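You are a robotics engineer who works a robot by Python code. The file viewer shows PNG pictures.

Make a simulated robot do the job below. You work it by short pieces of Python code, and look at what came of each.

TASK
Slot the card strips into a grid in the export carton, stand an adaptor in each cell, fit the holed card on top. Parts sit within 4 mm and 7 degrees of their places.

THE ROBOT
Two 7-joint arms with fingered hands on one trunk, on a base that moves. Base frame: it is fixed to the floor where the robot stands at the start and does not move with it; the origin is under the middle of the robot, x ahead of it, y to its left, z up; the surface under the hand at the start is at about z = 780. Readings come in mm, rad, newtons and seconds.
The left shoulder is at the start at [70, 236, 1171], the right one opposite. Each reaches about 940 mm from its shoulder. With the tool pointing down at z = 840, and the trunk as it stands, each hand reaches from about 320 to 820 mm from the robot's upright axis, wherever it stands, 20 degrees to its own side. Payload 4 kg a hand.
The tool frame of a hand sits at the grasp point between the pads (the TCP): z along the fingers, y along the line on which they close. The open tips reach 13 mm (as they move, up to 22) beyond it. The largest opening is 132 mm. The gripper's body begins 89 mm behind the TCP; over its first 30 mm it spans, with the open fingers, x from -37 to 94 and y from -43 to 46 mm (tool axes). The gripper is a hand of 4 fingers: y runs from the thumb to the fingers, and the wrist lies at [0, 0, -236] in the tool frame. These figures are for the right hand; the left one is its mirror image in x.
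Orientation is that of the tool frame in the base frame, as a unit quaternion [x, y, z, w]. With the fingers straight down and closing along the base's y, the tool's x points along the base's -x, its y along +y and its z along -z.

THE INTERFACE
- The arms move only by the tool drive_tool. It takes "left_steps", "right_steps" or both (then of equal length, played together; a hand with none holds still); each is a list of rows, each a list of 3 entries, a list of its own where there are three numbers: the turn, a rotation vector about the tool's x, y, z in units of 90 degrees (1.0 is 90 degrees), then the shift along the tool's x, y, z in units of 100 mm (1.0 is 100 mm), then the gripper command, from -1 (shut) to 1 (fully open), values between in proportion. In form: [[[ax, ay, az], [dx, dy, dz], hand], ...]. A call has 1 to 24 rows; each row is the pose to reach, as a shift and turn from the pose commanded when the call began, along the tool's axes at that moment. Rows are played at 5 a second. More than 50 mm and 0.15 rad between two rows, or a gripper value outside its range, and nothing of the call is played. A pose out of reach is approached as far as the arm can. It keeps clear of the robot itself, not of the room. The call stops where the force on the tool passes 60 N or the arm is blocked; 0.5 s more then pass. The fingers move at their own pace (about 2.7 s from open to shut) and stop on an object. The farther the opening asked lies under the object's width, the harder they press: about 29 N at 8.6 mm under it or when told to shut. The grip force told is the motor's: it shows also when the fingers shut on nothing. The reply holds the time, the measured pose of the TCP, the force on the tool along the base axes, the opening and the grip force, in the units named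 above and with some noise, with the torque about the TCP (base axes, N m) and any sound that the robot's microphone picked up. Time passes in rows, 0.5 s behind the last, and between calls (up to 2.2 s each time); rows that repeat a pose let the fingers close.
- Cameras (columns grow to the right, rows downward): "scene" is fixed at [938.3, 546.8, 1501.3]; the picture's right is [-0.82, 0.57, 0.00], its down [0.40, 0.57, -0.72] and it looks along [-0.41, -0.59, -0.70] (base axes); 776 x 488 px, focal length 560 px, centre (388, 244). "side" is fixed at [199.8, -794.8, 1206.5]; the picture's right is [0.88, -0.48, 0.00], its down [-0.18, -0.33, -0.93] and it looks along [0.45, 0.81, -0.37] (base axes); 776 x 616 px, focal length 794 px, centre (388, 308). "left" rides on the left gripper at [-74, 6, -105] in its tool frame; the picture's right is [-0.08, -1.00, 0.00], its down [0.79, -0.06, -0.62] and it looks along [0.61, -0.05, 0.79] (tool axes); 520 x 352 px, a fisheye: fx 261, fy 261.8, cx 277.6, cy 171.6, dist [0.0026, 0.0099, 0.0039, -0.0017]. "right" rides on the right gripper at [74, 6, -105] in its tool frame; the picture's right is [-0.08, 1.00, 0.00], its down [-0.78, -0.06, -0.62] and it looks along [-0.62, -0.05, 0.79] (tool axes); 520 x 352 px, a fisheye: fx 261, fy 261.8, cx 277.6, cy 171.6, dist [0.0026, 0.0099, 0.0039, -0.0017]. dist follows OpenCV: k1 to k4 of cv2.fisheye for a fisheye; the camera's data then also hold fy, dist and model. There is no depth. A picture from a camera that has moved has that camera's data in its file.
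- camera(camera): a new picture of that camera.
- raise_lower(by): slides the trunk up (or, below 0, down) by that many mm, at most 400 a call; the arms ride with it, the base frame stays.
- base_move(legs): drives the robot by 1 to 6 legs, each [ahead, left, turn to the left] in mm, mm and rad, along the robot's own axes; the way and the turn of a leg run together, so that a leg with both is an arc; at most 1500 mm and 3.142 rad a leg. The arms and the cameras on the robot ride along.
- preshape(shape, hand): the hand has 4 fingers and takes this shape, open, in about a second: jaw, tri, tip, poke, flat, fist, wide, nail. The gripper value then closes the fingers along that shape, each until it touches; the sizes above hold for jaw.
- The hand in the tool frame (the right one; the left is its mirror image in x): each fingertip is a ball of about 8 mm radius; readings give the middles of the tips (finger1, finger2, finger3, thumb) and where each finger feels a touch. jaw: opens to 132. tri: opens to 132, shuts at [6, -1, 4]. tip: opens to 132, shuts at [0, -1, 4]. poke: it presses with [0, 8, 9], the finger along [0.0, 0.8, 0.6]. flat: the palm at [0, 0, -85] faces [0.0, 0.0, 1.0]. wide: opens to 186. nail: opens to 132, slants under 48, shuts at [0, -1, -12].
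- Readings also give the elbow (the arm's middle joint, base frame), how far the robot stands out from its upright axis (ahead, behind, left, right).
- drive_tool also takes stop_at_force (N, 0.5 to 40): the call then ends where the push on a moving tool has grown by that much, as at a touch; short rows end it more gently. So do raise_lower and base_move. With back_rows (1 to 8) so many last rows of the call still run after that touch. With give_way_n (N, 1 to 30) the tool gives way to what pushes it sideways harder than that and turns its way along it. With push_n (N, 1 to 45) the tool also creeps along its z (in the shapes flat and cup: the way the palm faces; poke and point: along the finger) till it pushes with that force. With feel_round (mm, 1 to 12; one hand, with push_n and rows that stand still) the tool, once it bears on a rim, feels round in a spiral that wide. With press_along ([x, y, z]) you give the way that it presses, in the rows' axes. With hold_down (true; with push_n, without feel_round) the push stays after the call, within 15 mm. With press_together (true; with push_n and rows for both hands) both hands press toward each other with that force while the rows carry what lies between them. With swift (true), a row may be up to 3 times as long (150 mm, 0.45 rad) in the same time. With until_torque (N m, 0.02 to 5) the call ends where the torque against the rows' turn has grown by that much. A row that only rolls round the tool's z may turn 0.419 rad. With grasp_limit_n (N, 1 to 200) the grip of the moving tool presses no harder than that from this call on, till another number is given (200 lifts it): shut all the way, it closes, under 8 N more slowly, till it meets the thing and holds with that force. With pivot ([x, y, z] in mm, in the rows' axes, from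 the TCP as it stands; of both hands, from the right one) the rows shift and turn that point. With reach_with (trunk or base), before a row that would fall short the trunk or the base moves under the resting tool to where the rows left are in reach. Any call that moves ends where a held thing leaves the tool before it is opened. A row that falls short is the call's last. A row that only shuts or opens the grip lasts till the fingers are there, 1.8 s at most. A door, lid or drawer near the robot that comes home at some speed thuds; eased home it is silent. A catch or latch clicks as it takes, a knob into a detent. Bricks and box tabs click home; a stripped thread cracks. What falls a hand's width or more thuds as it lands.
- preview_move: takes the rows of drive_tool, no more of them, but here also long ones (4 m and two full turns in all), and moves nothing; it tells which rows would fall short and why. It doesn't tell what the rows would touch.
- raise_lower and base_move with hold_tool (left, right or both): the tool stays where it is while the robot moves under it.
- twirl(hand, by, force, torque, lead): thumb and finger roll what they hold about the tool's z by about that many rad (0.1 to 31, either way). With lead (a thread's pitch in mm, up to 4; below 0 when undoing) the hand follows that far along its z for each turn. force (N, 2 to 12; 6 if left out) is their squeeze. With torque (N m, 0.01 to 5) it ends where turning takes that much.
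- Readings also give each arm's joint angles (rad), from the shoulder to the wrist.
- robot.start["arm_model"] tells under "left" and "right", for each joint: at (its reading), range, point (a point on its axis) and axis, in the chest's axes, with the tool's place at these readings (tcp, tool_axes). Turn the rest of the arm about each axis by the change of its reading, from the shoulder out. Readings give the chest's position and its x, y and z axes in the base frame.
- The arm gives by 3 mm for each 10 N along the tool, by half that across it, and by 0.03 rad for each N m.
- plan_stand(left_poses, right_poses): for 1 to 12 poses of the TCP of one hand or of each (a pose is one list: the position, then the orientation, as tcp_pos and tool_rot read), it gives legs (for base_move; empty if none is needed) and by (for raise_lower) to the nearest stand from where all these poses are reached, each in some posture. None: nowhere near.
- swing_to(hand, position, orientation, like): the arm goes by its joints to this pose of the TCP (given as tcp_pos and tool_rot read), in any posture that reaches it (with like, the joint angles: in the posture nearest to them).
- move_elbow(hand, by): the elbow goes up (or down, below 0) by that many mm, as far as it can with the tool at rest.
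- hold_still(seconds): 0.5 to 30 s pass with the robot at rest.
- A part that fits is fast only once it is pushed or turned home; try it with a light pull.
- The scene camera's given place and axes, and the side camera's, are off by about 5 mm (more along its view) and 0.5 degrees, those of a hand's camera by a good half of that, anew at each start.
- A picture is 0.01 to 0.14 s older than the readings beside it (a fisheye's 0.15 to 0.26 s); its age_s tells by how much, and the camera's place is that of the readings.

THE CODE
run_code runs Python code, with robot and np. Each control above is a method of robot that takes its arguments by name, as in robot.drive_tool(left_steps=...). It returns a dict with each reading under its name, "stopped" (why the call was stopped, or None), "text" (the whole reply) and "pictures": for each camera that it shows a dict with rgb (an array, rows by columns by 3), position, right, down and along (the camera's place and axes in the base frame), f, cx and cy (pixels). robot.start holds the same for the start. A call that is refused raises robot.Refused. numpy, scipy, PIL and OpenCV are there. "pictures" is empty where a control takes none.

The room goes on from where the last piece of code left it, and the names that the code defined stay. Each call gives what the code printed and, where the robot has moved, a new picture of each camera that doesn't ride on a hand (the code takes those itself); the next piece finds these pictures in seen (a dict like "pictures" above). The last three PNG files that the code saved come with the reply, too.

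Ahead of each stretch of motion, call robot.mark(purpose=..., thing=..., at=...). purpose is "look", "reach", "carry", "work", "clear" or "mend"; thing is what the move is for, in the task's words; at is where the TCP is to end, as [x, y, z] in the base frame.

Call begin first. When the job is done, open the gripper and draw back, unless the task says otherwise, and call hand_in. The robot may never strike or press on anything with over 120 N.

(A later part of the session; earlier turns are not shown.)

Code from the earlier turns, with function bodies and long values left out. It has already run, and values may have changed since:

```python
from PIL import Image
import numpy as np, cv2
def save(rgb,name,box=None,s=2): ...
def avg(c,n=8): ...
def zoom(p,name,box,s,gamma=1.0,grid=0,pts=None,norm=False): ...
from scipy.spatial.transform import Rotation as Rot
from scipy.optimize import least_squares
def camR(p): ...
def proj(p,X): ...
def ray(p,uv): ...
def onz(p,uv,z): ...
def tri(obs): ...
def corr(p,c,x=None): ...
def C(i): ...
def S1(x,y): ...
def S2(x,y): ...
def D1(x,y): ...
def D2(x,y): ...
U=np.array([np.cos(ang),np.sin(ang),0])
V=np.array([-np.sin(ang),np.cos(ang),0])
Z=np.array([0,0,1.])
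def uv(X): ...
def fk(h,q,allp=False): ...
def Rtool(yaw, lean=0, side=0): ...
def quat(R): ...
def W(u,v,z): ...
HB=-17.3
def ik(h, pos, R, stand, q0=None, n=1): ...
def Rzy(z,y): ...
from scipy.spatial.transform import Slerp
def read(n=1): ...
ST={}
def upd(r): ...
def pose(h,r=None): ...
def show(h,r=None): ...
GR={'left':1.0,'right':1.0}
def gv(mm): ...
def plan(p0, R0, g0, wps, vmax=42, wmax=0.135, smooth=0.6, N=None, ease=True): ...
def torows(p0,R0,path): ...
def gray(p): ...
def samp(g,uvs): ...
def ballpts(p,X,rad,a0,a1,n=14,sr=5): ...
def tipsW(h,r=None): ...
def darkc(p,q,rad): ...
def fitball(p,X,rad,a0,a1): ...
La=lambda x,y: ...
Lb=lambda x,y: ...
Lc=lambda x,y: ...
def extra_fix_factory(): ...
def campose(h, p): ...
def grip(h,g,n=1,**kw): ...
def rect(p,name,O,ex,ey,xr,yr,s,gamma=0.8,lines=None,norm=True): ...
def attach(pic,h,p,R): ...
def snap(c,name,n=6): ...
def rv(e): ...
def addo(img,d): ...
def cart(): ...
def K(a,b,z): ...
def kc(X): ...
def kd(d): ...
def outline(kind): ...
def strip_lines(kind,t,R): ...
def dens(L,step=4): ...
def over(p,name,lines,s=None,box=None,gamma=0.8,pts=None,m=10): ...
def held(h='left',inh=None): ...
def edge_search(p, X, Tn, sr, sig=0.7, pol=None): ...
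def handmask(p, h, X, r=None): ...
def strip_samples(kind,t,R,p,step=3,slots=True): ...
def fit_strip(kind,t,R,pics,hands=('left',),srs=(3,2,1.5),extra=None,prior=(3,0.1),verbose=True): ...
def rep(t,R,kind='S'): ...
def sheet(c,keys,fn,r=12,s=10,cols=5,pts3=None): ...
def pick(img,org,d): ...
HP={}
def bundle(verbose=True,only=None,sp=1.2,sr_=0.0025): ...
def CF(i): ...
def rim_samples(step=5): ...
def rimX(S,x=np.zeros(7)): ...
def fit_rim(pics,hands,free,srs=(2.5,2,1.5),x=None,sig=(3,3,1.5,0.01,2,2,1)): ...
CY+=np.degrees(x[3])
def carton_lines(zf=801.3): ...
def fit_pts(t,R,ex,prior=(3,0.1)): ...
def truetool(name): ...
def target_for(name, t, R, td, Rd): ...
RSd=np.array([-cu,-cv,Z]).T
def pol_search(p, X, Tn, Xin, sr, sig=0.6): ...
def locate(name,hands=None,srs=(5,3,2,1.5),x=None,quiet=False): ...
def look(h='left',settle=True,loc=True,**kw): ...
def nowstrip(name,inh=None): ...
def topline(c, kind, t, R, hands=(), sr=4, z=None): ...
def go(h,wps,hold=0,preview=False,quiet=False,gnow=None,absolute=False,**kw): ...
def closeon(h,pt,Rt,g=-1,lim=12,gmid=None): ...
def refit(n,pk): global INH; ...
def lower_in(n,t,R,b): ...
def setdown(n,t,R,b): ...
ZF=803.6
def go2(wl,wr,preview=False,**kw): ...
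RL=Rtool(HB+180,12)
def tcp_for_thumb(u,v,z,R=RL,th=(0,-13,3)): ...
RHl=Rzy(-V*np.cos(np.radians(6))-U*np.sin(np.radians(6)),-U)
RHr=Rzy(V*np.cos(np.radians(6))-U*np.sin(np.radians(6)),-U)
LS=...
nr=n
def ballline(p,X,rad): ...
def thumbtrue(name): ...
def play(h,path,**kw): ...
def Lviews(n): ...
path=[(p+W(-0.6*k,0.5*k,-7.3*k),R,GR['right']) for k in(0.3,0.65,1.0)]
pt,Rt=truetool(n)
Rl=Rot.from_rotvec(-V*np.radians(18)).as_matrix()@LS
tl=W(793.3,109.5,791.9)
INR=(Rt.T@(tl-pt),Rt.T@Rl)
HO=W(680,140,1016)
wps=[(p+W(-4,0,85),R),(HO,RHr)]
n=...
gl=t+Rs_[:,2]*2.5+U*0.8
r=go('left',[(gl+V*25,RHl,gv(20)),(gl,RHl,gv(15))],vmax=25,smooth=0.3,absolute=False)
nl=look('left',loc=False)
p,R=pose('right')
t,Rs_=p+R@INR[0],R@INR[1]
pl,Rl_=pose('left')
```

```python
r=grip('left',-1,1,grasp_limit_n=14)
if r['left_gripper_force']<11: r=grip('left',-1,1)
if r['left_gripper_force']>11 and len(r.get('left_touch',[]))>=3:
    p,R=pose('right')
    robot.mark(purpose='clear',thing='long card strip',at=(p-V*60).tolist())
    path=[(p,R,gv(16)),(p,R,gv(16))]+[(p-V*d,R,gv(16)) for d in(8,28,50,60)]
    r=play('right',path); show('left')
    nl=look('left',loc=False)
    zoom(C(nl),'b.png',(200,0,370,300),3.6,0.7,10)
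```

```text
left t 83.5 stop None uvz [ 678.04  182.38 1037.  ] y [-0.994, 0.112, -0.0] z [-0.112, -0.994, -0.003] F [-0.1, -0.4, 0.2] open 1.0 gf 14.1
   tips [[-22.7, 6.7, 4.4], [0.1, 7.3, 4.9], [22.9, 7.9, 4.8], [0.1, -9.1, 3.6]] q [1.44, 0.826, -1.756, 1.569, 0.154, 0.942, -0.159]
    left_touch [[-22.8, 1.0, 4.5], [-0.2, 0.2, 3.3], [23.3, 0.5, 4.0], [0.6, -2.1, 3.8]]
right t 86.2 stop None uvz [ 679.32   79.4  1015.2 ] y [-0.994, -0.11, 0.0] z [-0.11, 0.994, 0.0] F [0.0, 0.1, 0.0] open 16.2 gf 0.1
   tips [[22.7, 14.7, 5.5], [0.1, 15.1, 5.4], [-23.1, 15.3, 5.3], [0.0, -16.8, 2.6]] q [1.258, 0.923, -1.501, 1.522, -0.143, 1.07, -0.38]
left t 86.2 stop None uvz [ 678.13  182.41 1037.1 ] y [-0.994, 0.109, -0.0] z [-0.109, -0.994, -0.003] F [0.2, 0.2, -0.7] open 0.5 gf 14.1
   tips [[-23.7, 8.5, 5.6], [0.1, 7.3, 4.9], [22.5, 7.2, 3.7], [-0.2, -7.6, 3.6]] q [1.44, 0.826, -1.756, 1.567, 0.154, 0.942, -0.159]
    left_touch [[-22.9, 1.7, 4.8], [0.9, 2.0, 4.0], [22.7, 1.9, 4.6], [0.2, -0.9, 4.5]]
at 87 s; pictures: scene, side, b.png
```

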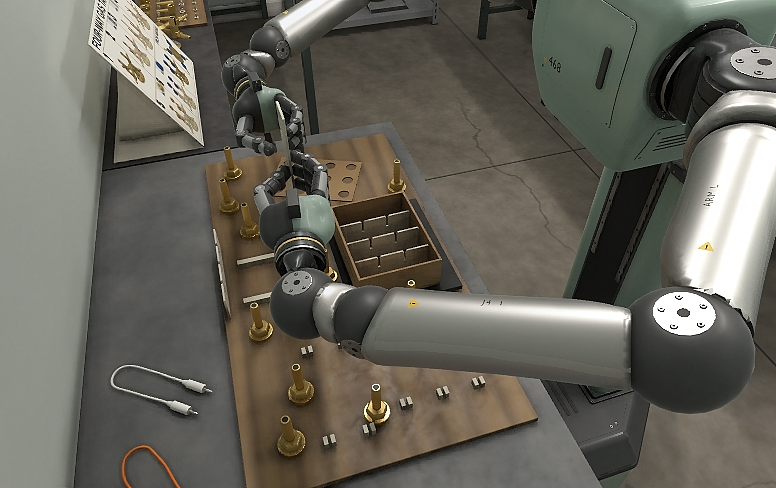

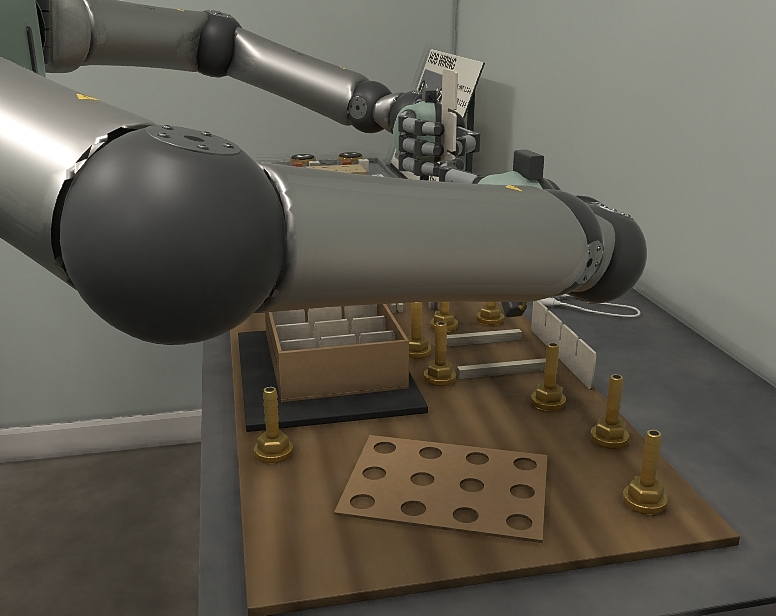

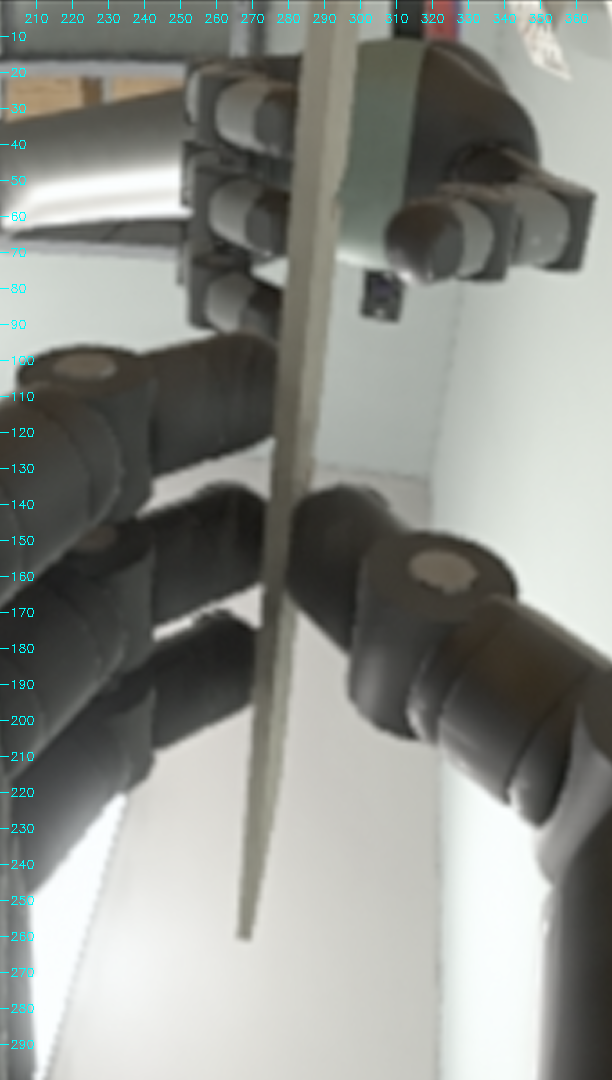

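```python
RQ=Rtool(HB+CY+180,-7)
pl,Rl_=pose('left'); pr,Rr=pose('right')
hv=K(22.5+1.0,0,910)
Rmid=Rot.from_matrix(np.array([Rl_,RQ])); Rm=Slerp([0,1],Rmid)(0.35).as_matrix()
wl=[(W(620,200,1025),Rm),(hv+Z*30,RQ),(hv,RQ)]
hov2=W(806,94,872)
wr=[(W(770,70,960),Slerp([0,1],Rot.from_matrix(np.array([Rr,RL])))(0.8).as_matrix(),gv(20)),(hov2,RL,gv(20))]
robot.mark(purpose='carry',thing='long card strip',at=K(23.5,0,862).tolist())
if go2(wl,wr,preview=True,smooth=0.4):
    r=go2(wl,wr,smooth=0.4)
    n=look('left')
    Rin=Rot.from_euler('x',7,degrees=True).as_matrix(); INH=(np.array([0,0.8,-2.0]),Rin)
    t,R=nowstrip(n); rep(t,R)
    L=strip_lines('L',t,R)
    over(CF(n),'a.png',carton_lines(ZF),box=(80,0,480,300),gamma=0.7)
    scp=snap('scene','sc_'+n); sdp=snap('side','sd_'+n)
    over(scp,'b.png',L,gamma=0.6); over(sdp,'c.png',L,gamma=0.6)
```

```text
14 every row is in reach
left 
left t 90.0 stop None uvz [560.22 150.4  910.4 ] y [-0.993, -0.02, 0.121] z [-0.12, -0.007, -0.993] F [0.1, -0.4, -0.4] open 0.1 gf 14.2
   tips [[-22.9, 7.3, 5.1], [-0.2, 6.9, 4.3], [22.5, 7.2, 3.7], [-0.2, -7.6, 3.6]] q [2.157, 0.068, -2.135, 1.77, -0.929, 0.593, 0.141]
    left_touch [[-23.6, 1.4, 3.4], [-0.2, 0.9, 4.0], [23.3, 0.6, 4.1], [-0.1, -2.5, 4.2]]
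   err [-1.85  0.56  0.4 ]
right t 90.0 stop None uvz [807.31  96.23 872.4 ] y [-0.978, -0.004, -0.209] z [0.209, -0.001, -0.978] F [-0.8, -0.4, -0.4] open 21.1 gf 0.0
   tips [[22.6, 18.6, 5.0], [-0.2, 18.2, 4.4], [-22.8, 17.6, 5.4], [0.0, -20.0, 3.2]] q [1.878, 0.068, -2.201, 1.1, -1.04, 0.353, -0.471]
   err [1.31 2.23 0.4 ]
l32 offset [ 0.38 -1.64 -0.53] [-0.07 -0.14 -0.2 ] n [53, 43, 0, 18] med 0.19
plain edge [ 21.51  -1.23 912.32] slotted edge [ 21.63  -1.54 867.32] yaw -0.01 pitch -0.4 tilt -0.15
box (80, 0, 480, 300) s 3.125
box (343, 168, 397, 275) s 10.280373831775702
box (325, 237, 375, 344) s 10.280373831775702
at 90 s; pictures: scene, side, a.png, b.png, c.png
```

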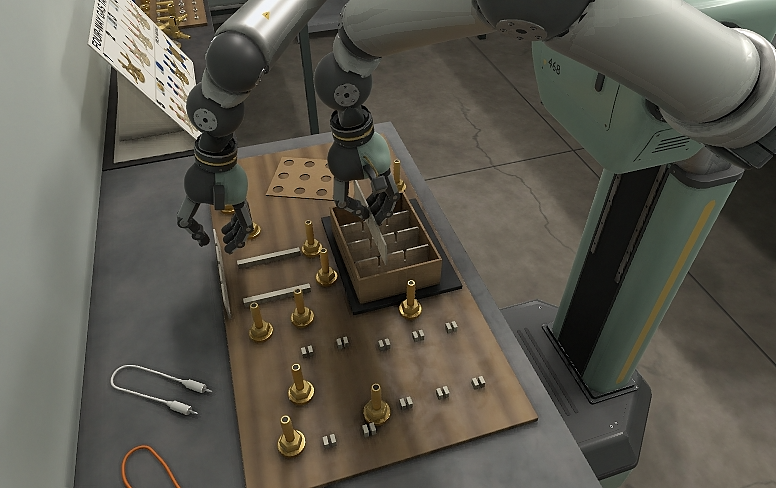

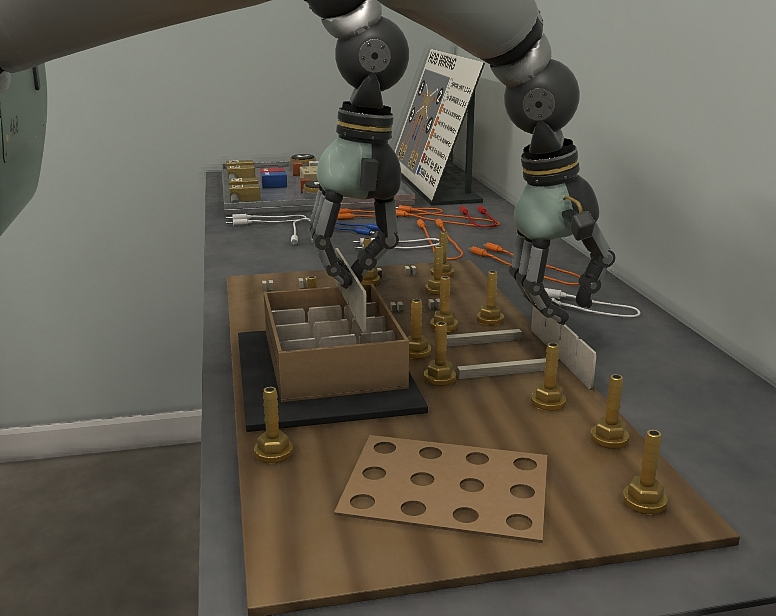

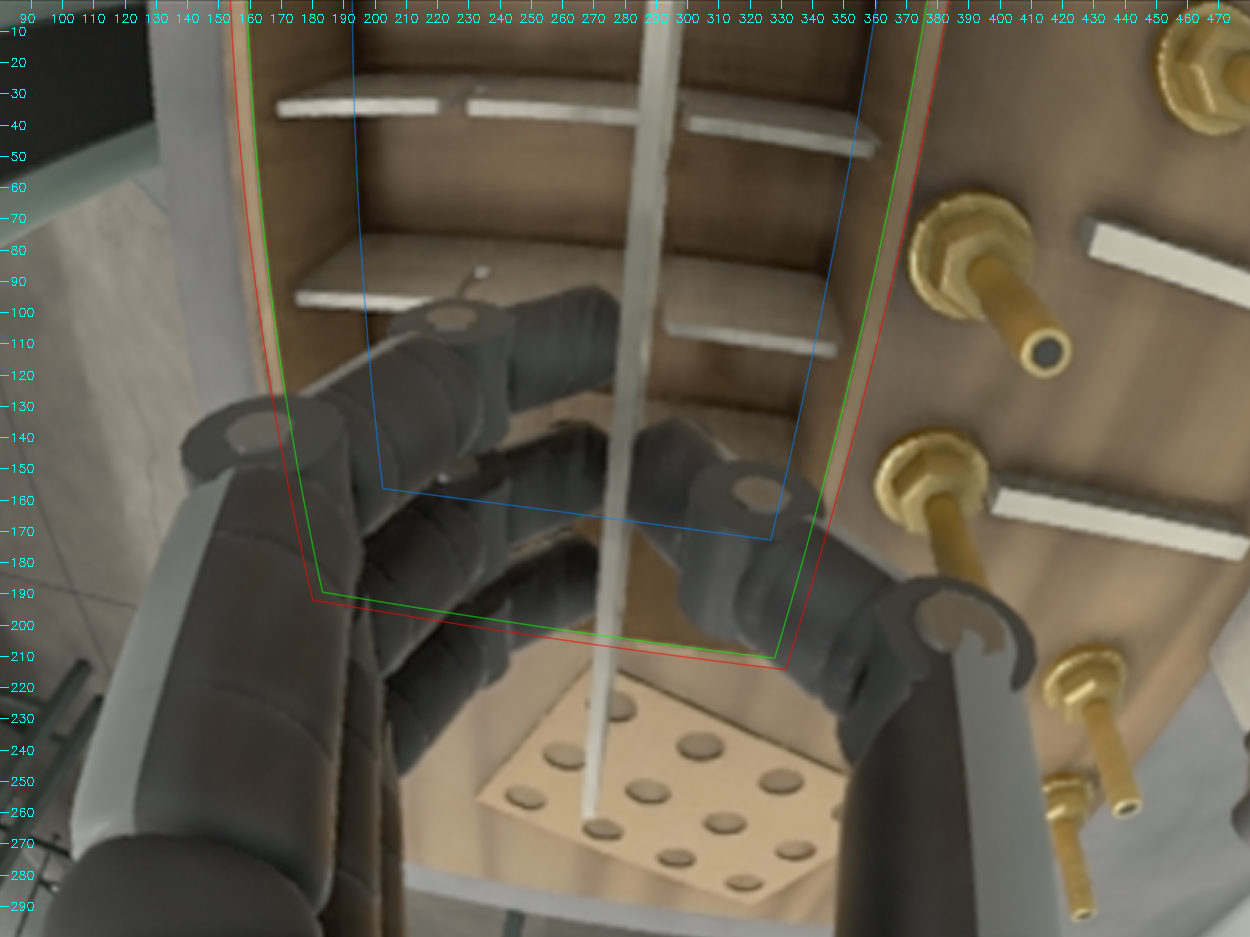

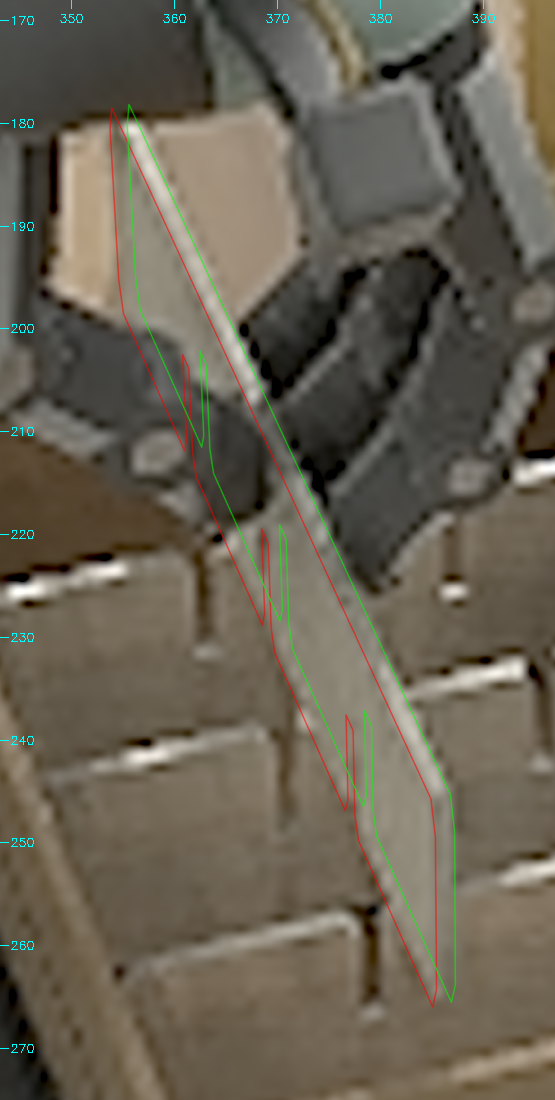

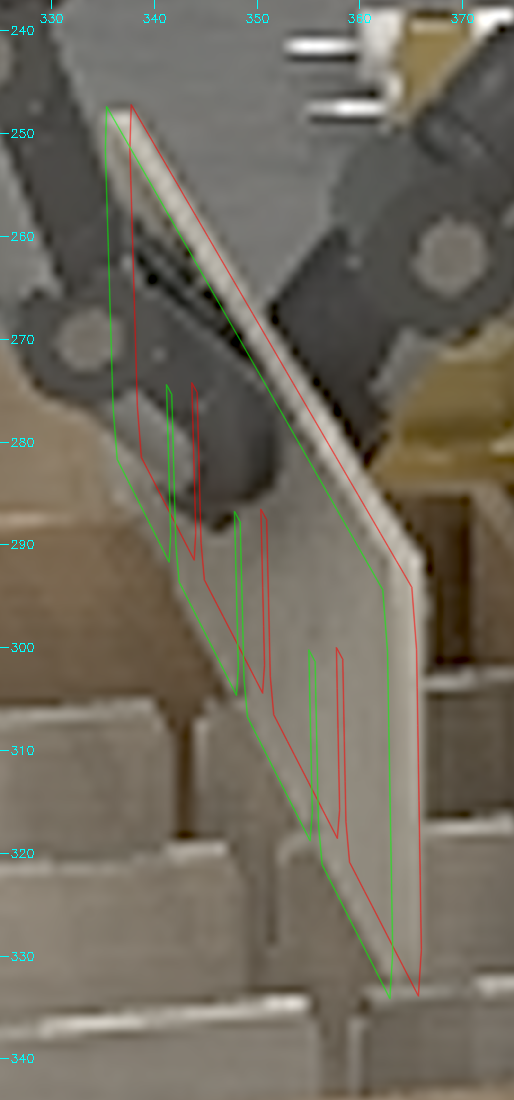

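```python
def Lzoom(n,scp,sdp,t,R):
    c=CF(n); P_=lambda x,z:t+R@np.array([x,0,z])
    ims=[];org={}
    for k,p,X in[('sd+',sdp,P_(-86,0)),('sd-',sdp,P_(86,0)),('sd-b',sdp,P_(86,45)),('sc+',scp,P_(-86,0)),('sc+b',scp,P_(-86,45)),('sc-',scp,P_(86,0)),('far',c,P_(86,0)),('near',c,P_(-66,0))]:
        q=proj(p,X)[0]; x0,y0=int(q[0])-12,max(0,int(q[1])-12); im=zoom(p,None,(x0,y0,x0+24,y0+24),14,0.6,0,[q]); cv2.putText(im,k,(2,14),0,0.5,(0,255,255),1)
        org[k]=(p,x0-(len(ims)%4)*24,y0-(len(ims)//4)*24); ims.append(im)
    Image.fromarray(np.vstack([np.hstack(ims[:4]),np.hstack(ims[4:])])).save('a.png'); return org
print(kd(R[:,0]))
org=Lzoom(n,scp,sdp,t,R)
over(CF(n),'b.png',strip_lines('L',t,R),box=(255,0,320,140),s=8,gamma=0.7); zoom(CF(n),'c.png',(255,0,320,140),8,0.7,10)
```

```text
[-0.   -1.    0.01]
box (255, 0, 320, 140) s 8
at 90 s; pictures: a.png, b.png, c.png
```

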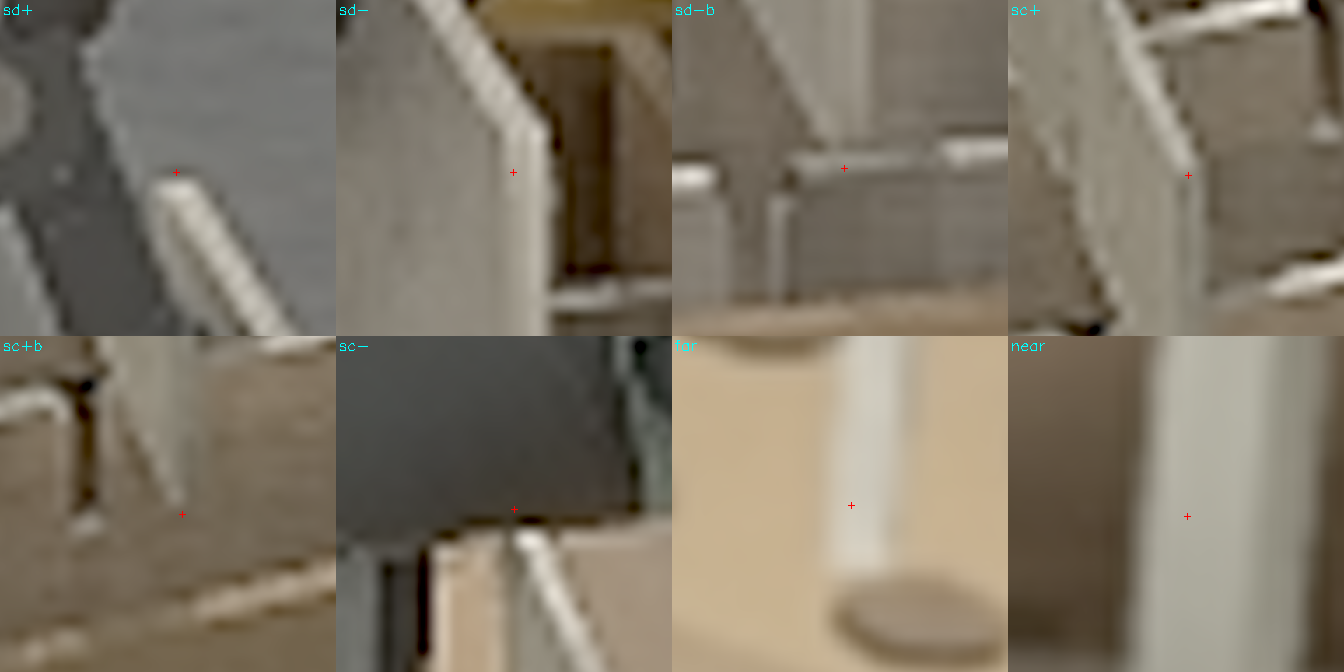

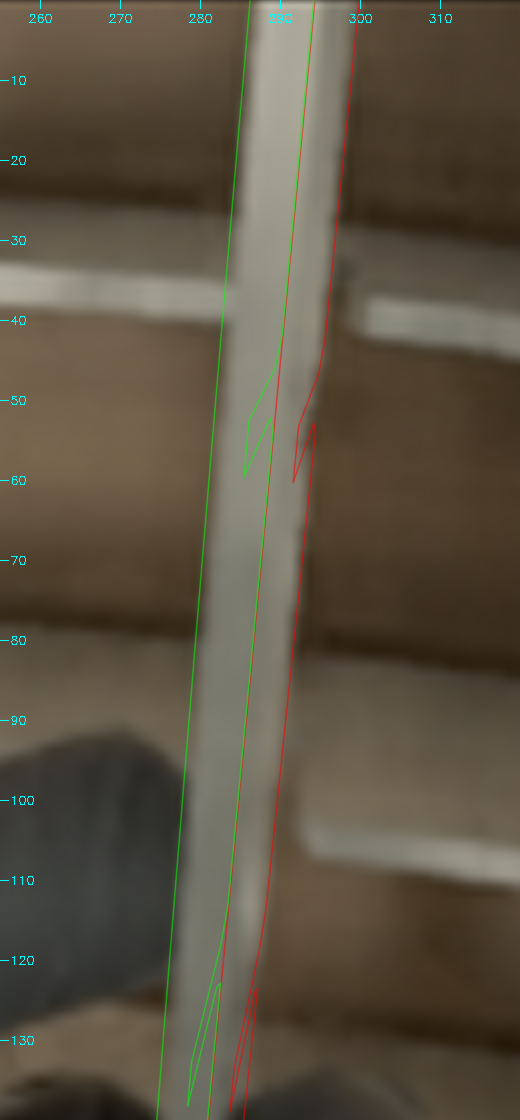

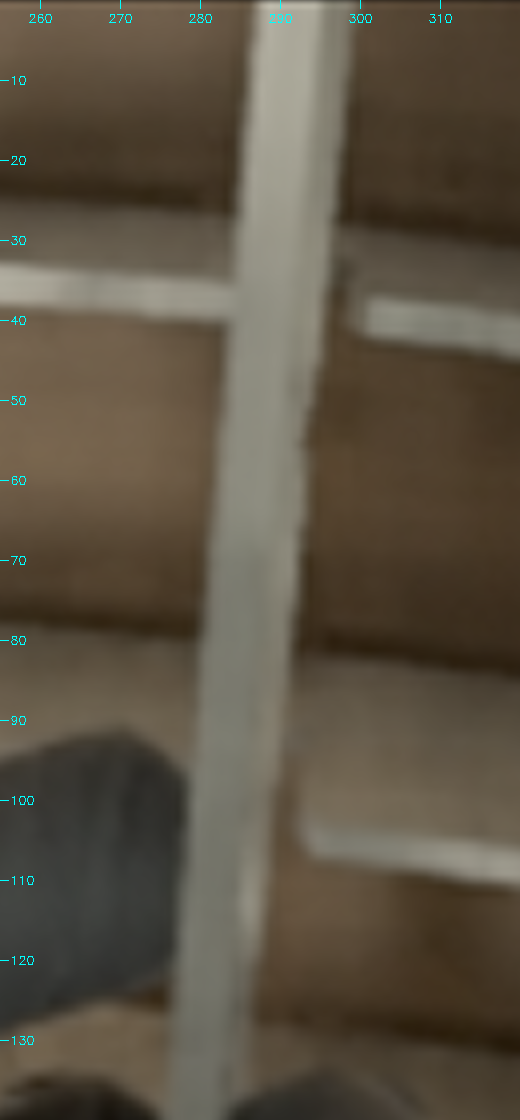

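```python
def fit_L(n,t,R,org,pk,lines,prior=(2,0.04)):
    global INH
    c=CF(n); M={'sd+':(-86,0,0),'sd-':(86,0,0),'sd-b':(86,0,45),'sc+':(-86,0,0),'sc+b':(-86,0,45),'sc-':(86,0,0),'far':(86,0,0)}
    ex=[(org[k][0],np.array(M[k],float),np.array([org[k][1]+x/14,org[k][2]+y/14]),w) for k,(x,y,w) in pk.items()]
    piv=np.array([0,0,7.])
    def mk(x):
        R1=R@Rot.from_rotvec(x[3:]).as_matrix(); return t+R@piv+R@x[:3]-R1@piv,R1
    def f(x):
        t1,R1=mk(x); r=[x[:3]/prior[0],x[3:]/prior[1]]+[(proj(p,t1+R1@X)[0]-q)*w for p,X,q,w in ex]
        for (y,z),q in lines:
            d=ray(c,q); a=t1+R1@np.array([0,y,z]); nn=np.cross(d,R1[:,0]); nn/=np.linalg.norm(nn); r.append([((a-c['position'])@nn)/0.2])
        return np.concatenate(r)
    s=least_squares(f,np.zeros(6),loss='soft_l1'); print('res',s.fun[6:].round(1)); t,R=mk(s.x); rep(t,R)
    pt,Rt=truetool(n); INH=(Rt.T@(t-pt),Rt.T@R); print(INH[0],np.degrees(Rot.from_matrix(INH[1]).as_rotvec())); return t,R
lines=[((1.5,0),(286.8,0.5)),((1.5,0),(276.4,137.5)),((-1.5,45),(299,0.5)),((-1.5,45),(286.5,125)),((-1.5,45),(291.9,80))]
t,R=fit_L(n,t,R,org,{'sd+':(173,181,2),'sd-':(525,128,2),'sc+':(1186,168,1.5),'sc+b':(182,505,0.7),'far':(856,572,1.5)},lines)
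cu,cv=cart()
for b in(45,0,-45): topline(CF(n),'S',K(0,b,804),RSd,hands=()) if b>-10 else None
im=rect(CF(n),'a.png',K(0,0,849),cu,cv,(-75,75),(-60,60),8,lines=[[(s+a,b-1.5),(s+a,b+1.5)] for s in(-22.5,22.5) for a in(-3.5,3.5) for b in(-45,0,45)]+[[(s,b-1.5),(s,b+1.5)] for s in(-63.5,63.5) for b in(-45,0,45)])
over(scp,'b.png',strip_lines('L',t,R),gamma=0.6); over(sdp,'c.png',strip_lines('L',t,R),gamma=0.6)
```

```text
res [ 0.9 -0.2  0.3  0.1 -0.2  0.7 -0.   0.   0.4 -0.1 -0.3  1.6 -0.2 -1.   1.7]
plain edge [ 22.1   -1.89 913.84] slotted edge [ 21.53  -3.28 868.86] yaw 0.25 pitch -1.77 tilt 0.71
[ 0.68  0.4  -3.57] [ 6.14  1.38 -0.17]
top edge ends [ 62.    46.16 849.  ] [-62.    46.02 849.  ] n 49 med 0.06
top edge ends [ 62.     0.62 849.  ] [-62.    -0.31 849.  ] n 42 med 0.13
box (342, 166, 397, 275) s 10.091743119266056
box (325, 237, 376, 341) s 10.576923076923077
at 90 s; pictures: a.png, b.png, c.png
```

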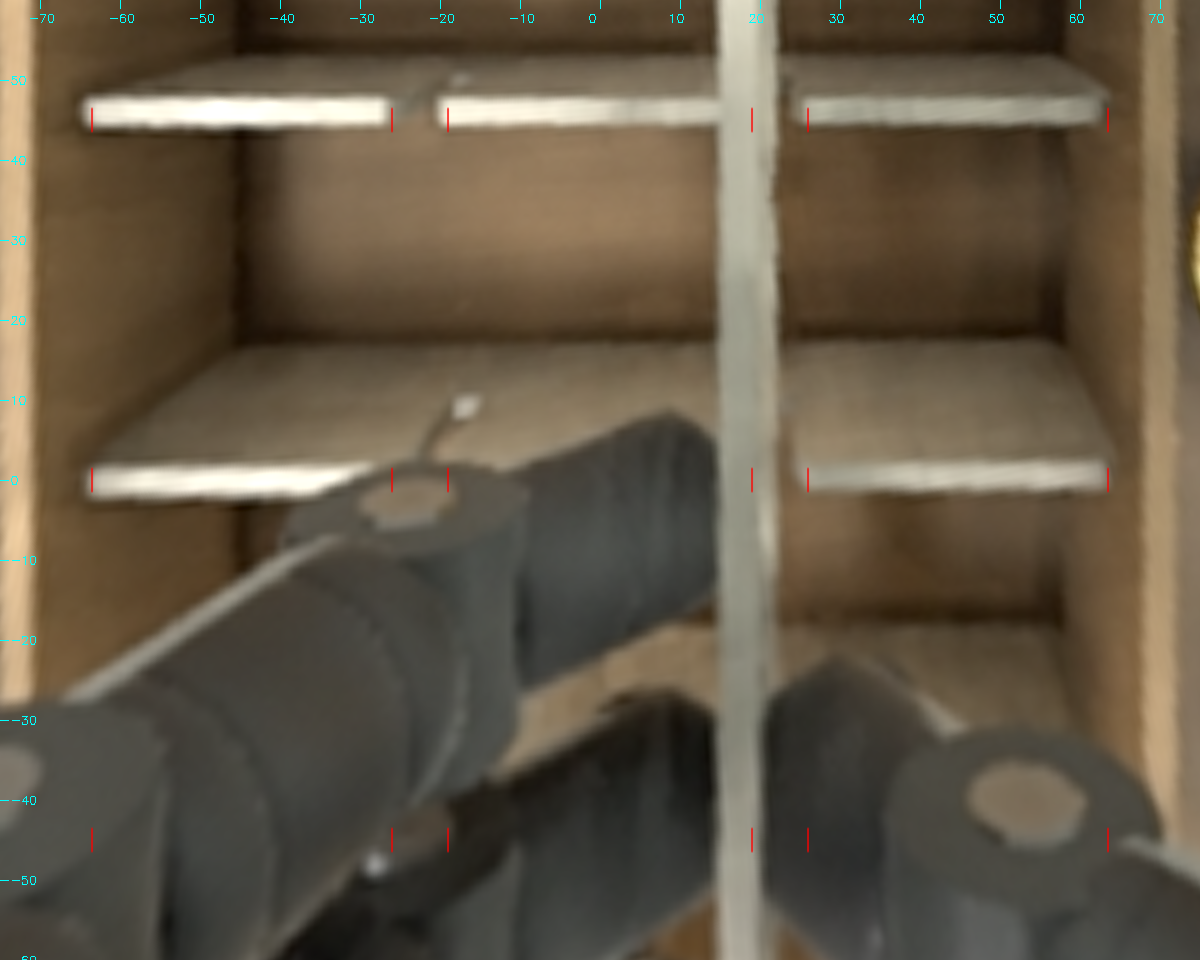

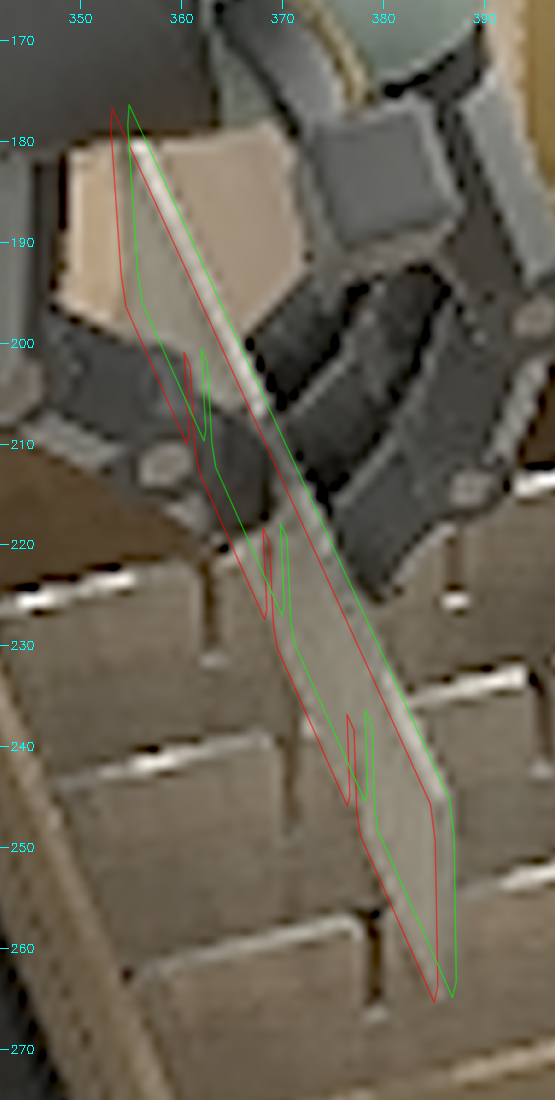

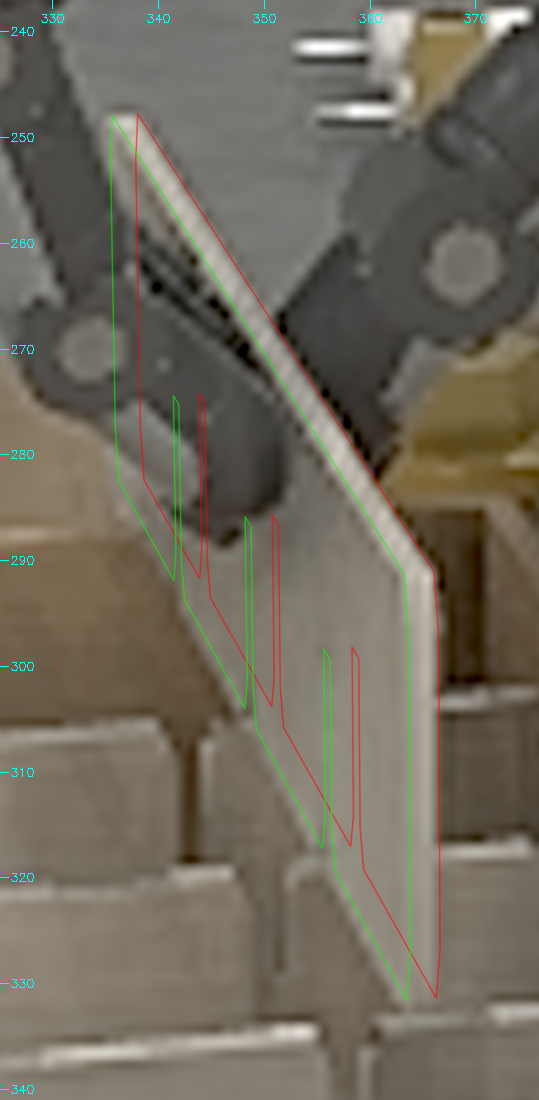

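```python
RLd=np.array([-cv,cu*-1,-Z]).T
if np.linalg.det(RLd)<0: RLd[:,1]*=-1
print(kd(R[:,1]),kd(RLd[:,1]))
def Lstep(n,t,R,a,b,zedge,vmax=4,force=3,first=None):
    wps=[]
    if first is not None: wps.append(target_for(n,t,R,K(a,b,first+45),RLd))
    wps.append(target_for(n,t,R,K(a,b,zedge+45),RLd))
    r=go('left',wps,vmax=vmax,wmax=0.02,smooth=0.15,stop_at_force=force)
    n=look('left'); print(ST['r']['left_mean force']); t,R=nowstrip(n); rep(t,R); topline(CF(n),'L',t,R)
    scp=snap('scene','sc_'+n,4); sdp=snap('side','sd_'+n,4); L=strip_lines('L',t,R)
    a_=over(scp,None,L,gamma=0.6,s=8); b_=over(sdp,None,L,gamma=0.6,s=8); H_=max(a_.shape[0],b_.shape[0])
    Image.fromarray(np.hstack([np.pad(x,((0,H_-x.shape[0]),(0,0),(0,0))) for x in(a_,b_)])).save('b.png')
    over(CF(n),'a.png',carton_lines(ZF)[:2]+[strip_lines('S',K(0,b,804),RSd)[0] for b in(-45,0,45)],box=(90,0,450,300),gamma=0.7)
    return n,t,R
n,t,R=Lstep(n,t,R,22.2,0.1,859.5)
```

```text
[-1.   -0.    0.01] [-1.  0. -0.]
left t 91.5 stop None uvz [560.17 152.9  901.4 ] y [-0.993, -0.025, 0.115] z [-0.116, 0.024, -0.993] F [0.7, -0.1, -0.2] open 0.1 gf 14.4
   tips [[-22.9, 7.3, 5.1], [-0.2, 6.9, 4.3], [22.5, 7.2, 3.7], [-0.2, -7.6, 3.6]] q [2.15, 0.04, -2.149, 1.761, -0.942, 0.585, 0.143]
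    left_touch [[-23.1, 1.4, 4.0], [0.3, 0.8, 4.5], [23.2, 1.0, 3.9], [-0.6, -2.0, 3.9]]
   err [-0.19  0.49  0.01] [0.09 0.33 0.29] vs cmd [-0.49  0.92  0.29]
l33 offset [ 0.74 -0.7  -0.11] [-0.04 -0.21 -0.27] n [55, 43, 0, 24] med 0.19
[0.35, 0.11, -0.05]
plain edge [ 22.5    1.38 904.99] slotted edge [ 22.3    1.47 859.99] yaw 0.22 pitch 0.12 tilt 0.26
top edge ends [ 22.33  86.38 905.17] [ 22.51 -83.62 904.82] n 70 med 0.08
box (343, 172, 397, 280) s 8
box (325, 241, 376, 349) s 8
box (90, 0, 450, 300) s 3.4722222222222223
at 92 s; pictures: scene, side, b.png, a.png
```

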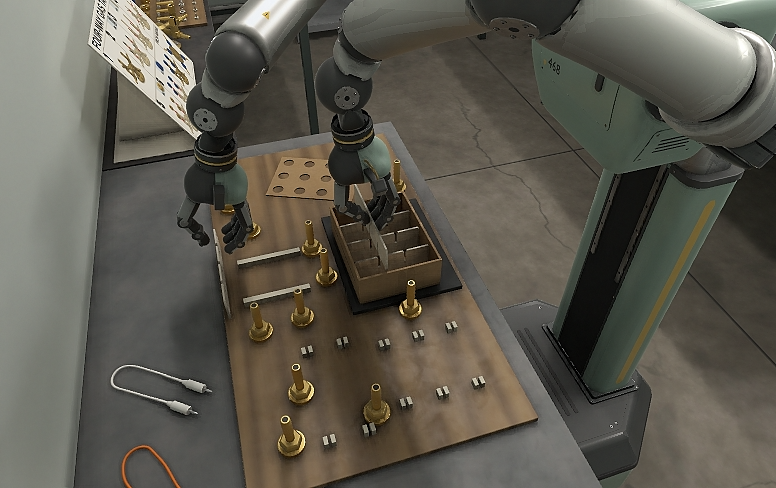

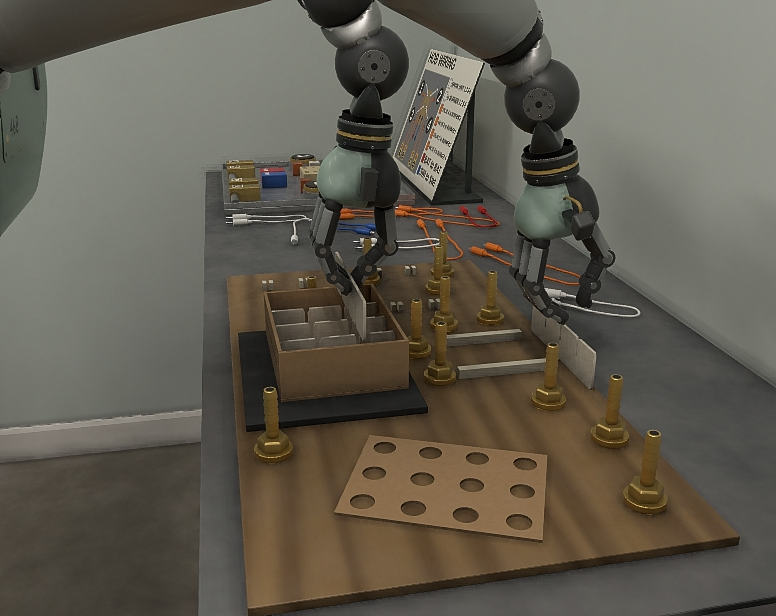

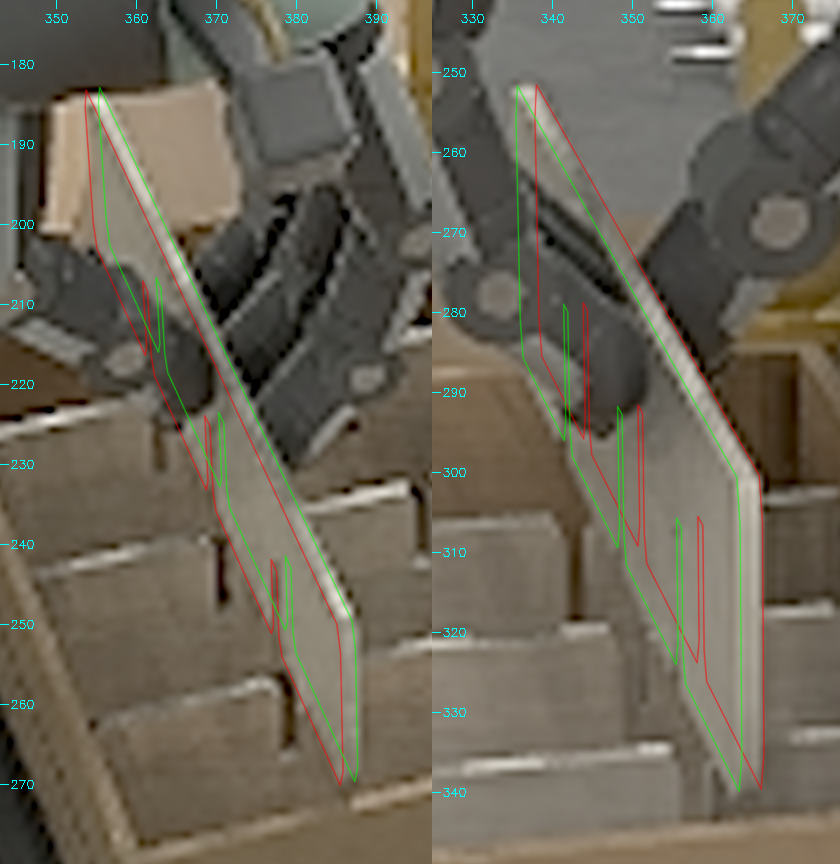

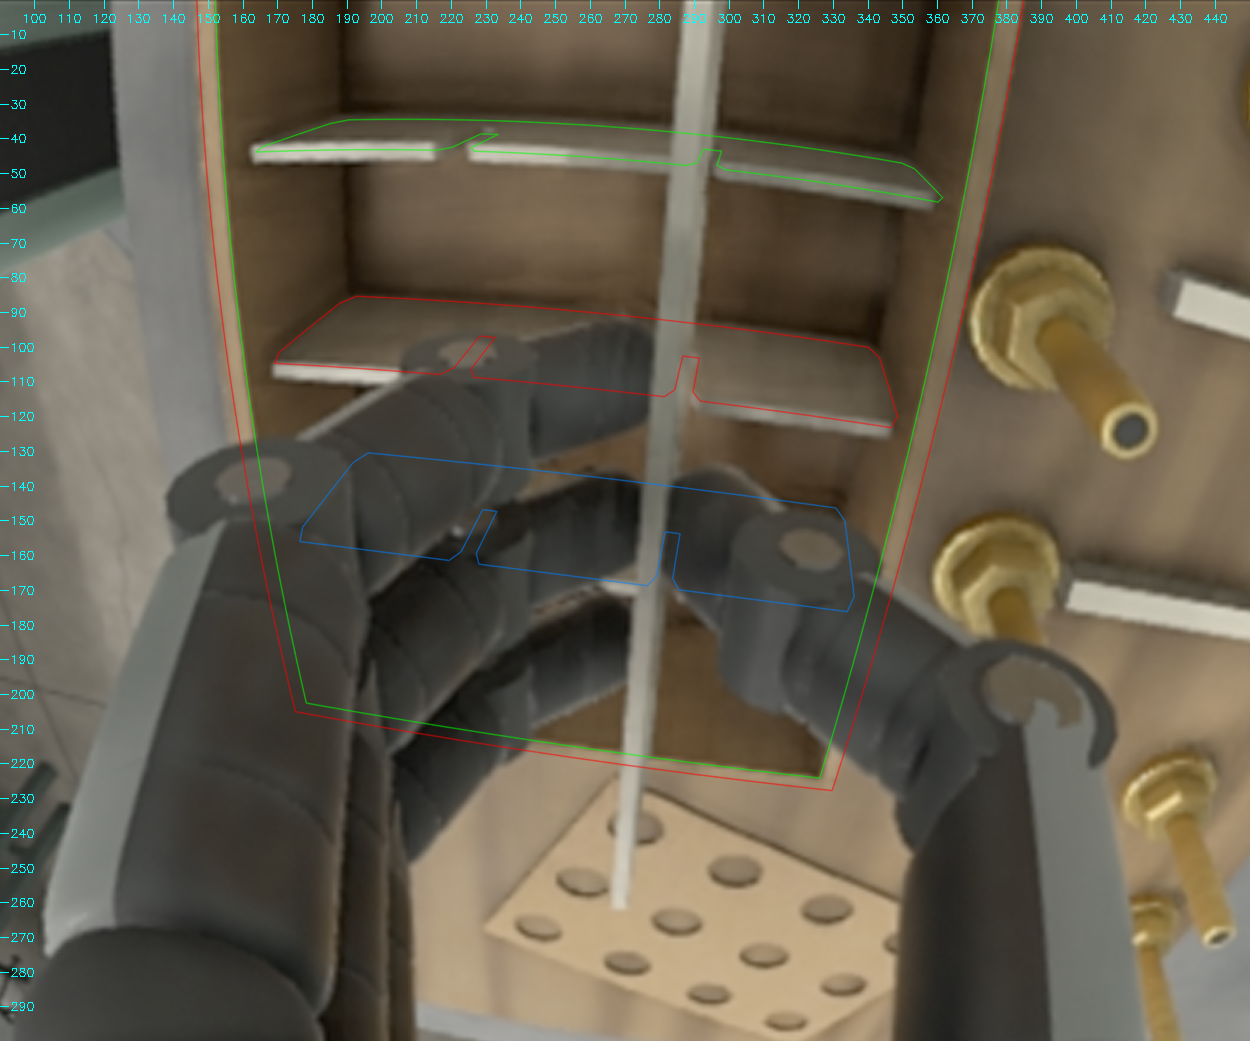

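```python
n,t,R=Lstep(n,t,R,22.2,0.4,851.0,vmax=1.5,first=858.5)
```

```text
left t 94.0 stop None uvz [560.08 151.19 892.  ] y [-0.994, -0.015, 0.105] z [-0.105, 0.025, -0.994] F [-0.3, -0.9, 0.3] open 0.2 gf 14.6
   tips [[-22.9, 7.3, 5.1], [0.5, 6.8, 4.9], [22.5, 7.2, 3.7], [-0.2, -7.6, 3.6]] q [2.135, 0.037, -2.154, 1.765, -0.934, 0.557, 0.141]
    left_touch [[-22.2, 1.7, 3.7], [0.3, 0.5, 4.1], [23.1, 1.3, 3.2], [-0.5, -1.6, 4.5]]
   err [ 0.1  -0.52 -0.5 ] [ 0.09 -0.31 -0.36] vs cmd [-0.42  0.16 -0.1 ]
l34 offset [ 1.1  -0.31  0.49] [ 0.01 -0.11 -0.16] n [56, 44, 0, 27] med 0.11
[-0.04, -0.31, -0.09]
plain edge [ 22.51   0.3  896.05] slotted edge [ 22.68   0.41 851.05] yaw -0.24 pitch 0.13 tilt -0.21
top edge ends [ 22.87  85.3  896.24] [ 22.15 -84.7  895.85] n 70 med 0.52
box (344, 176, 396, 283) s 8
box (326, 248, 376, 357) s 8
box (90, 0, 450, 300) s 3.4722222222222223
at 94 s; pictures: scene, side, b.png, a.png
```

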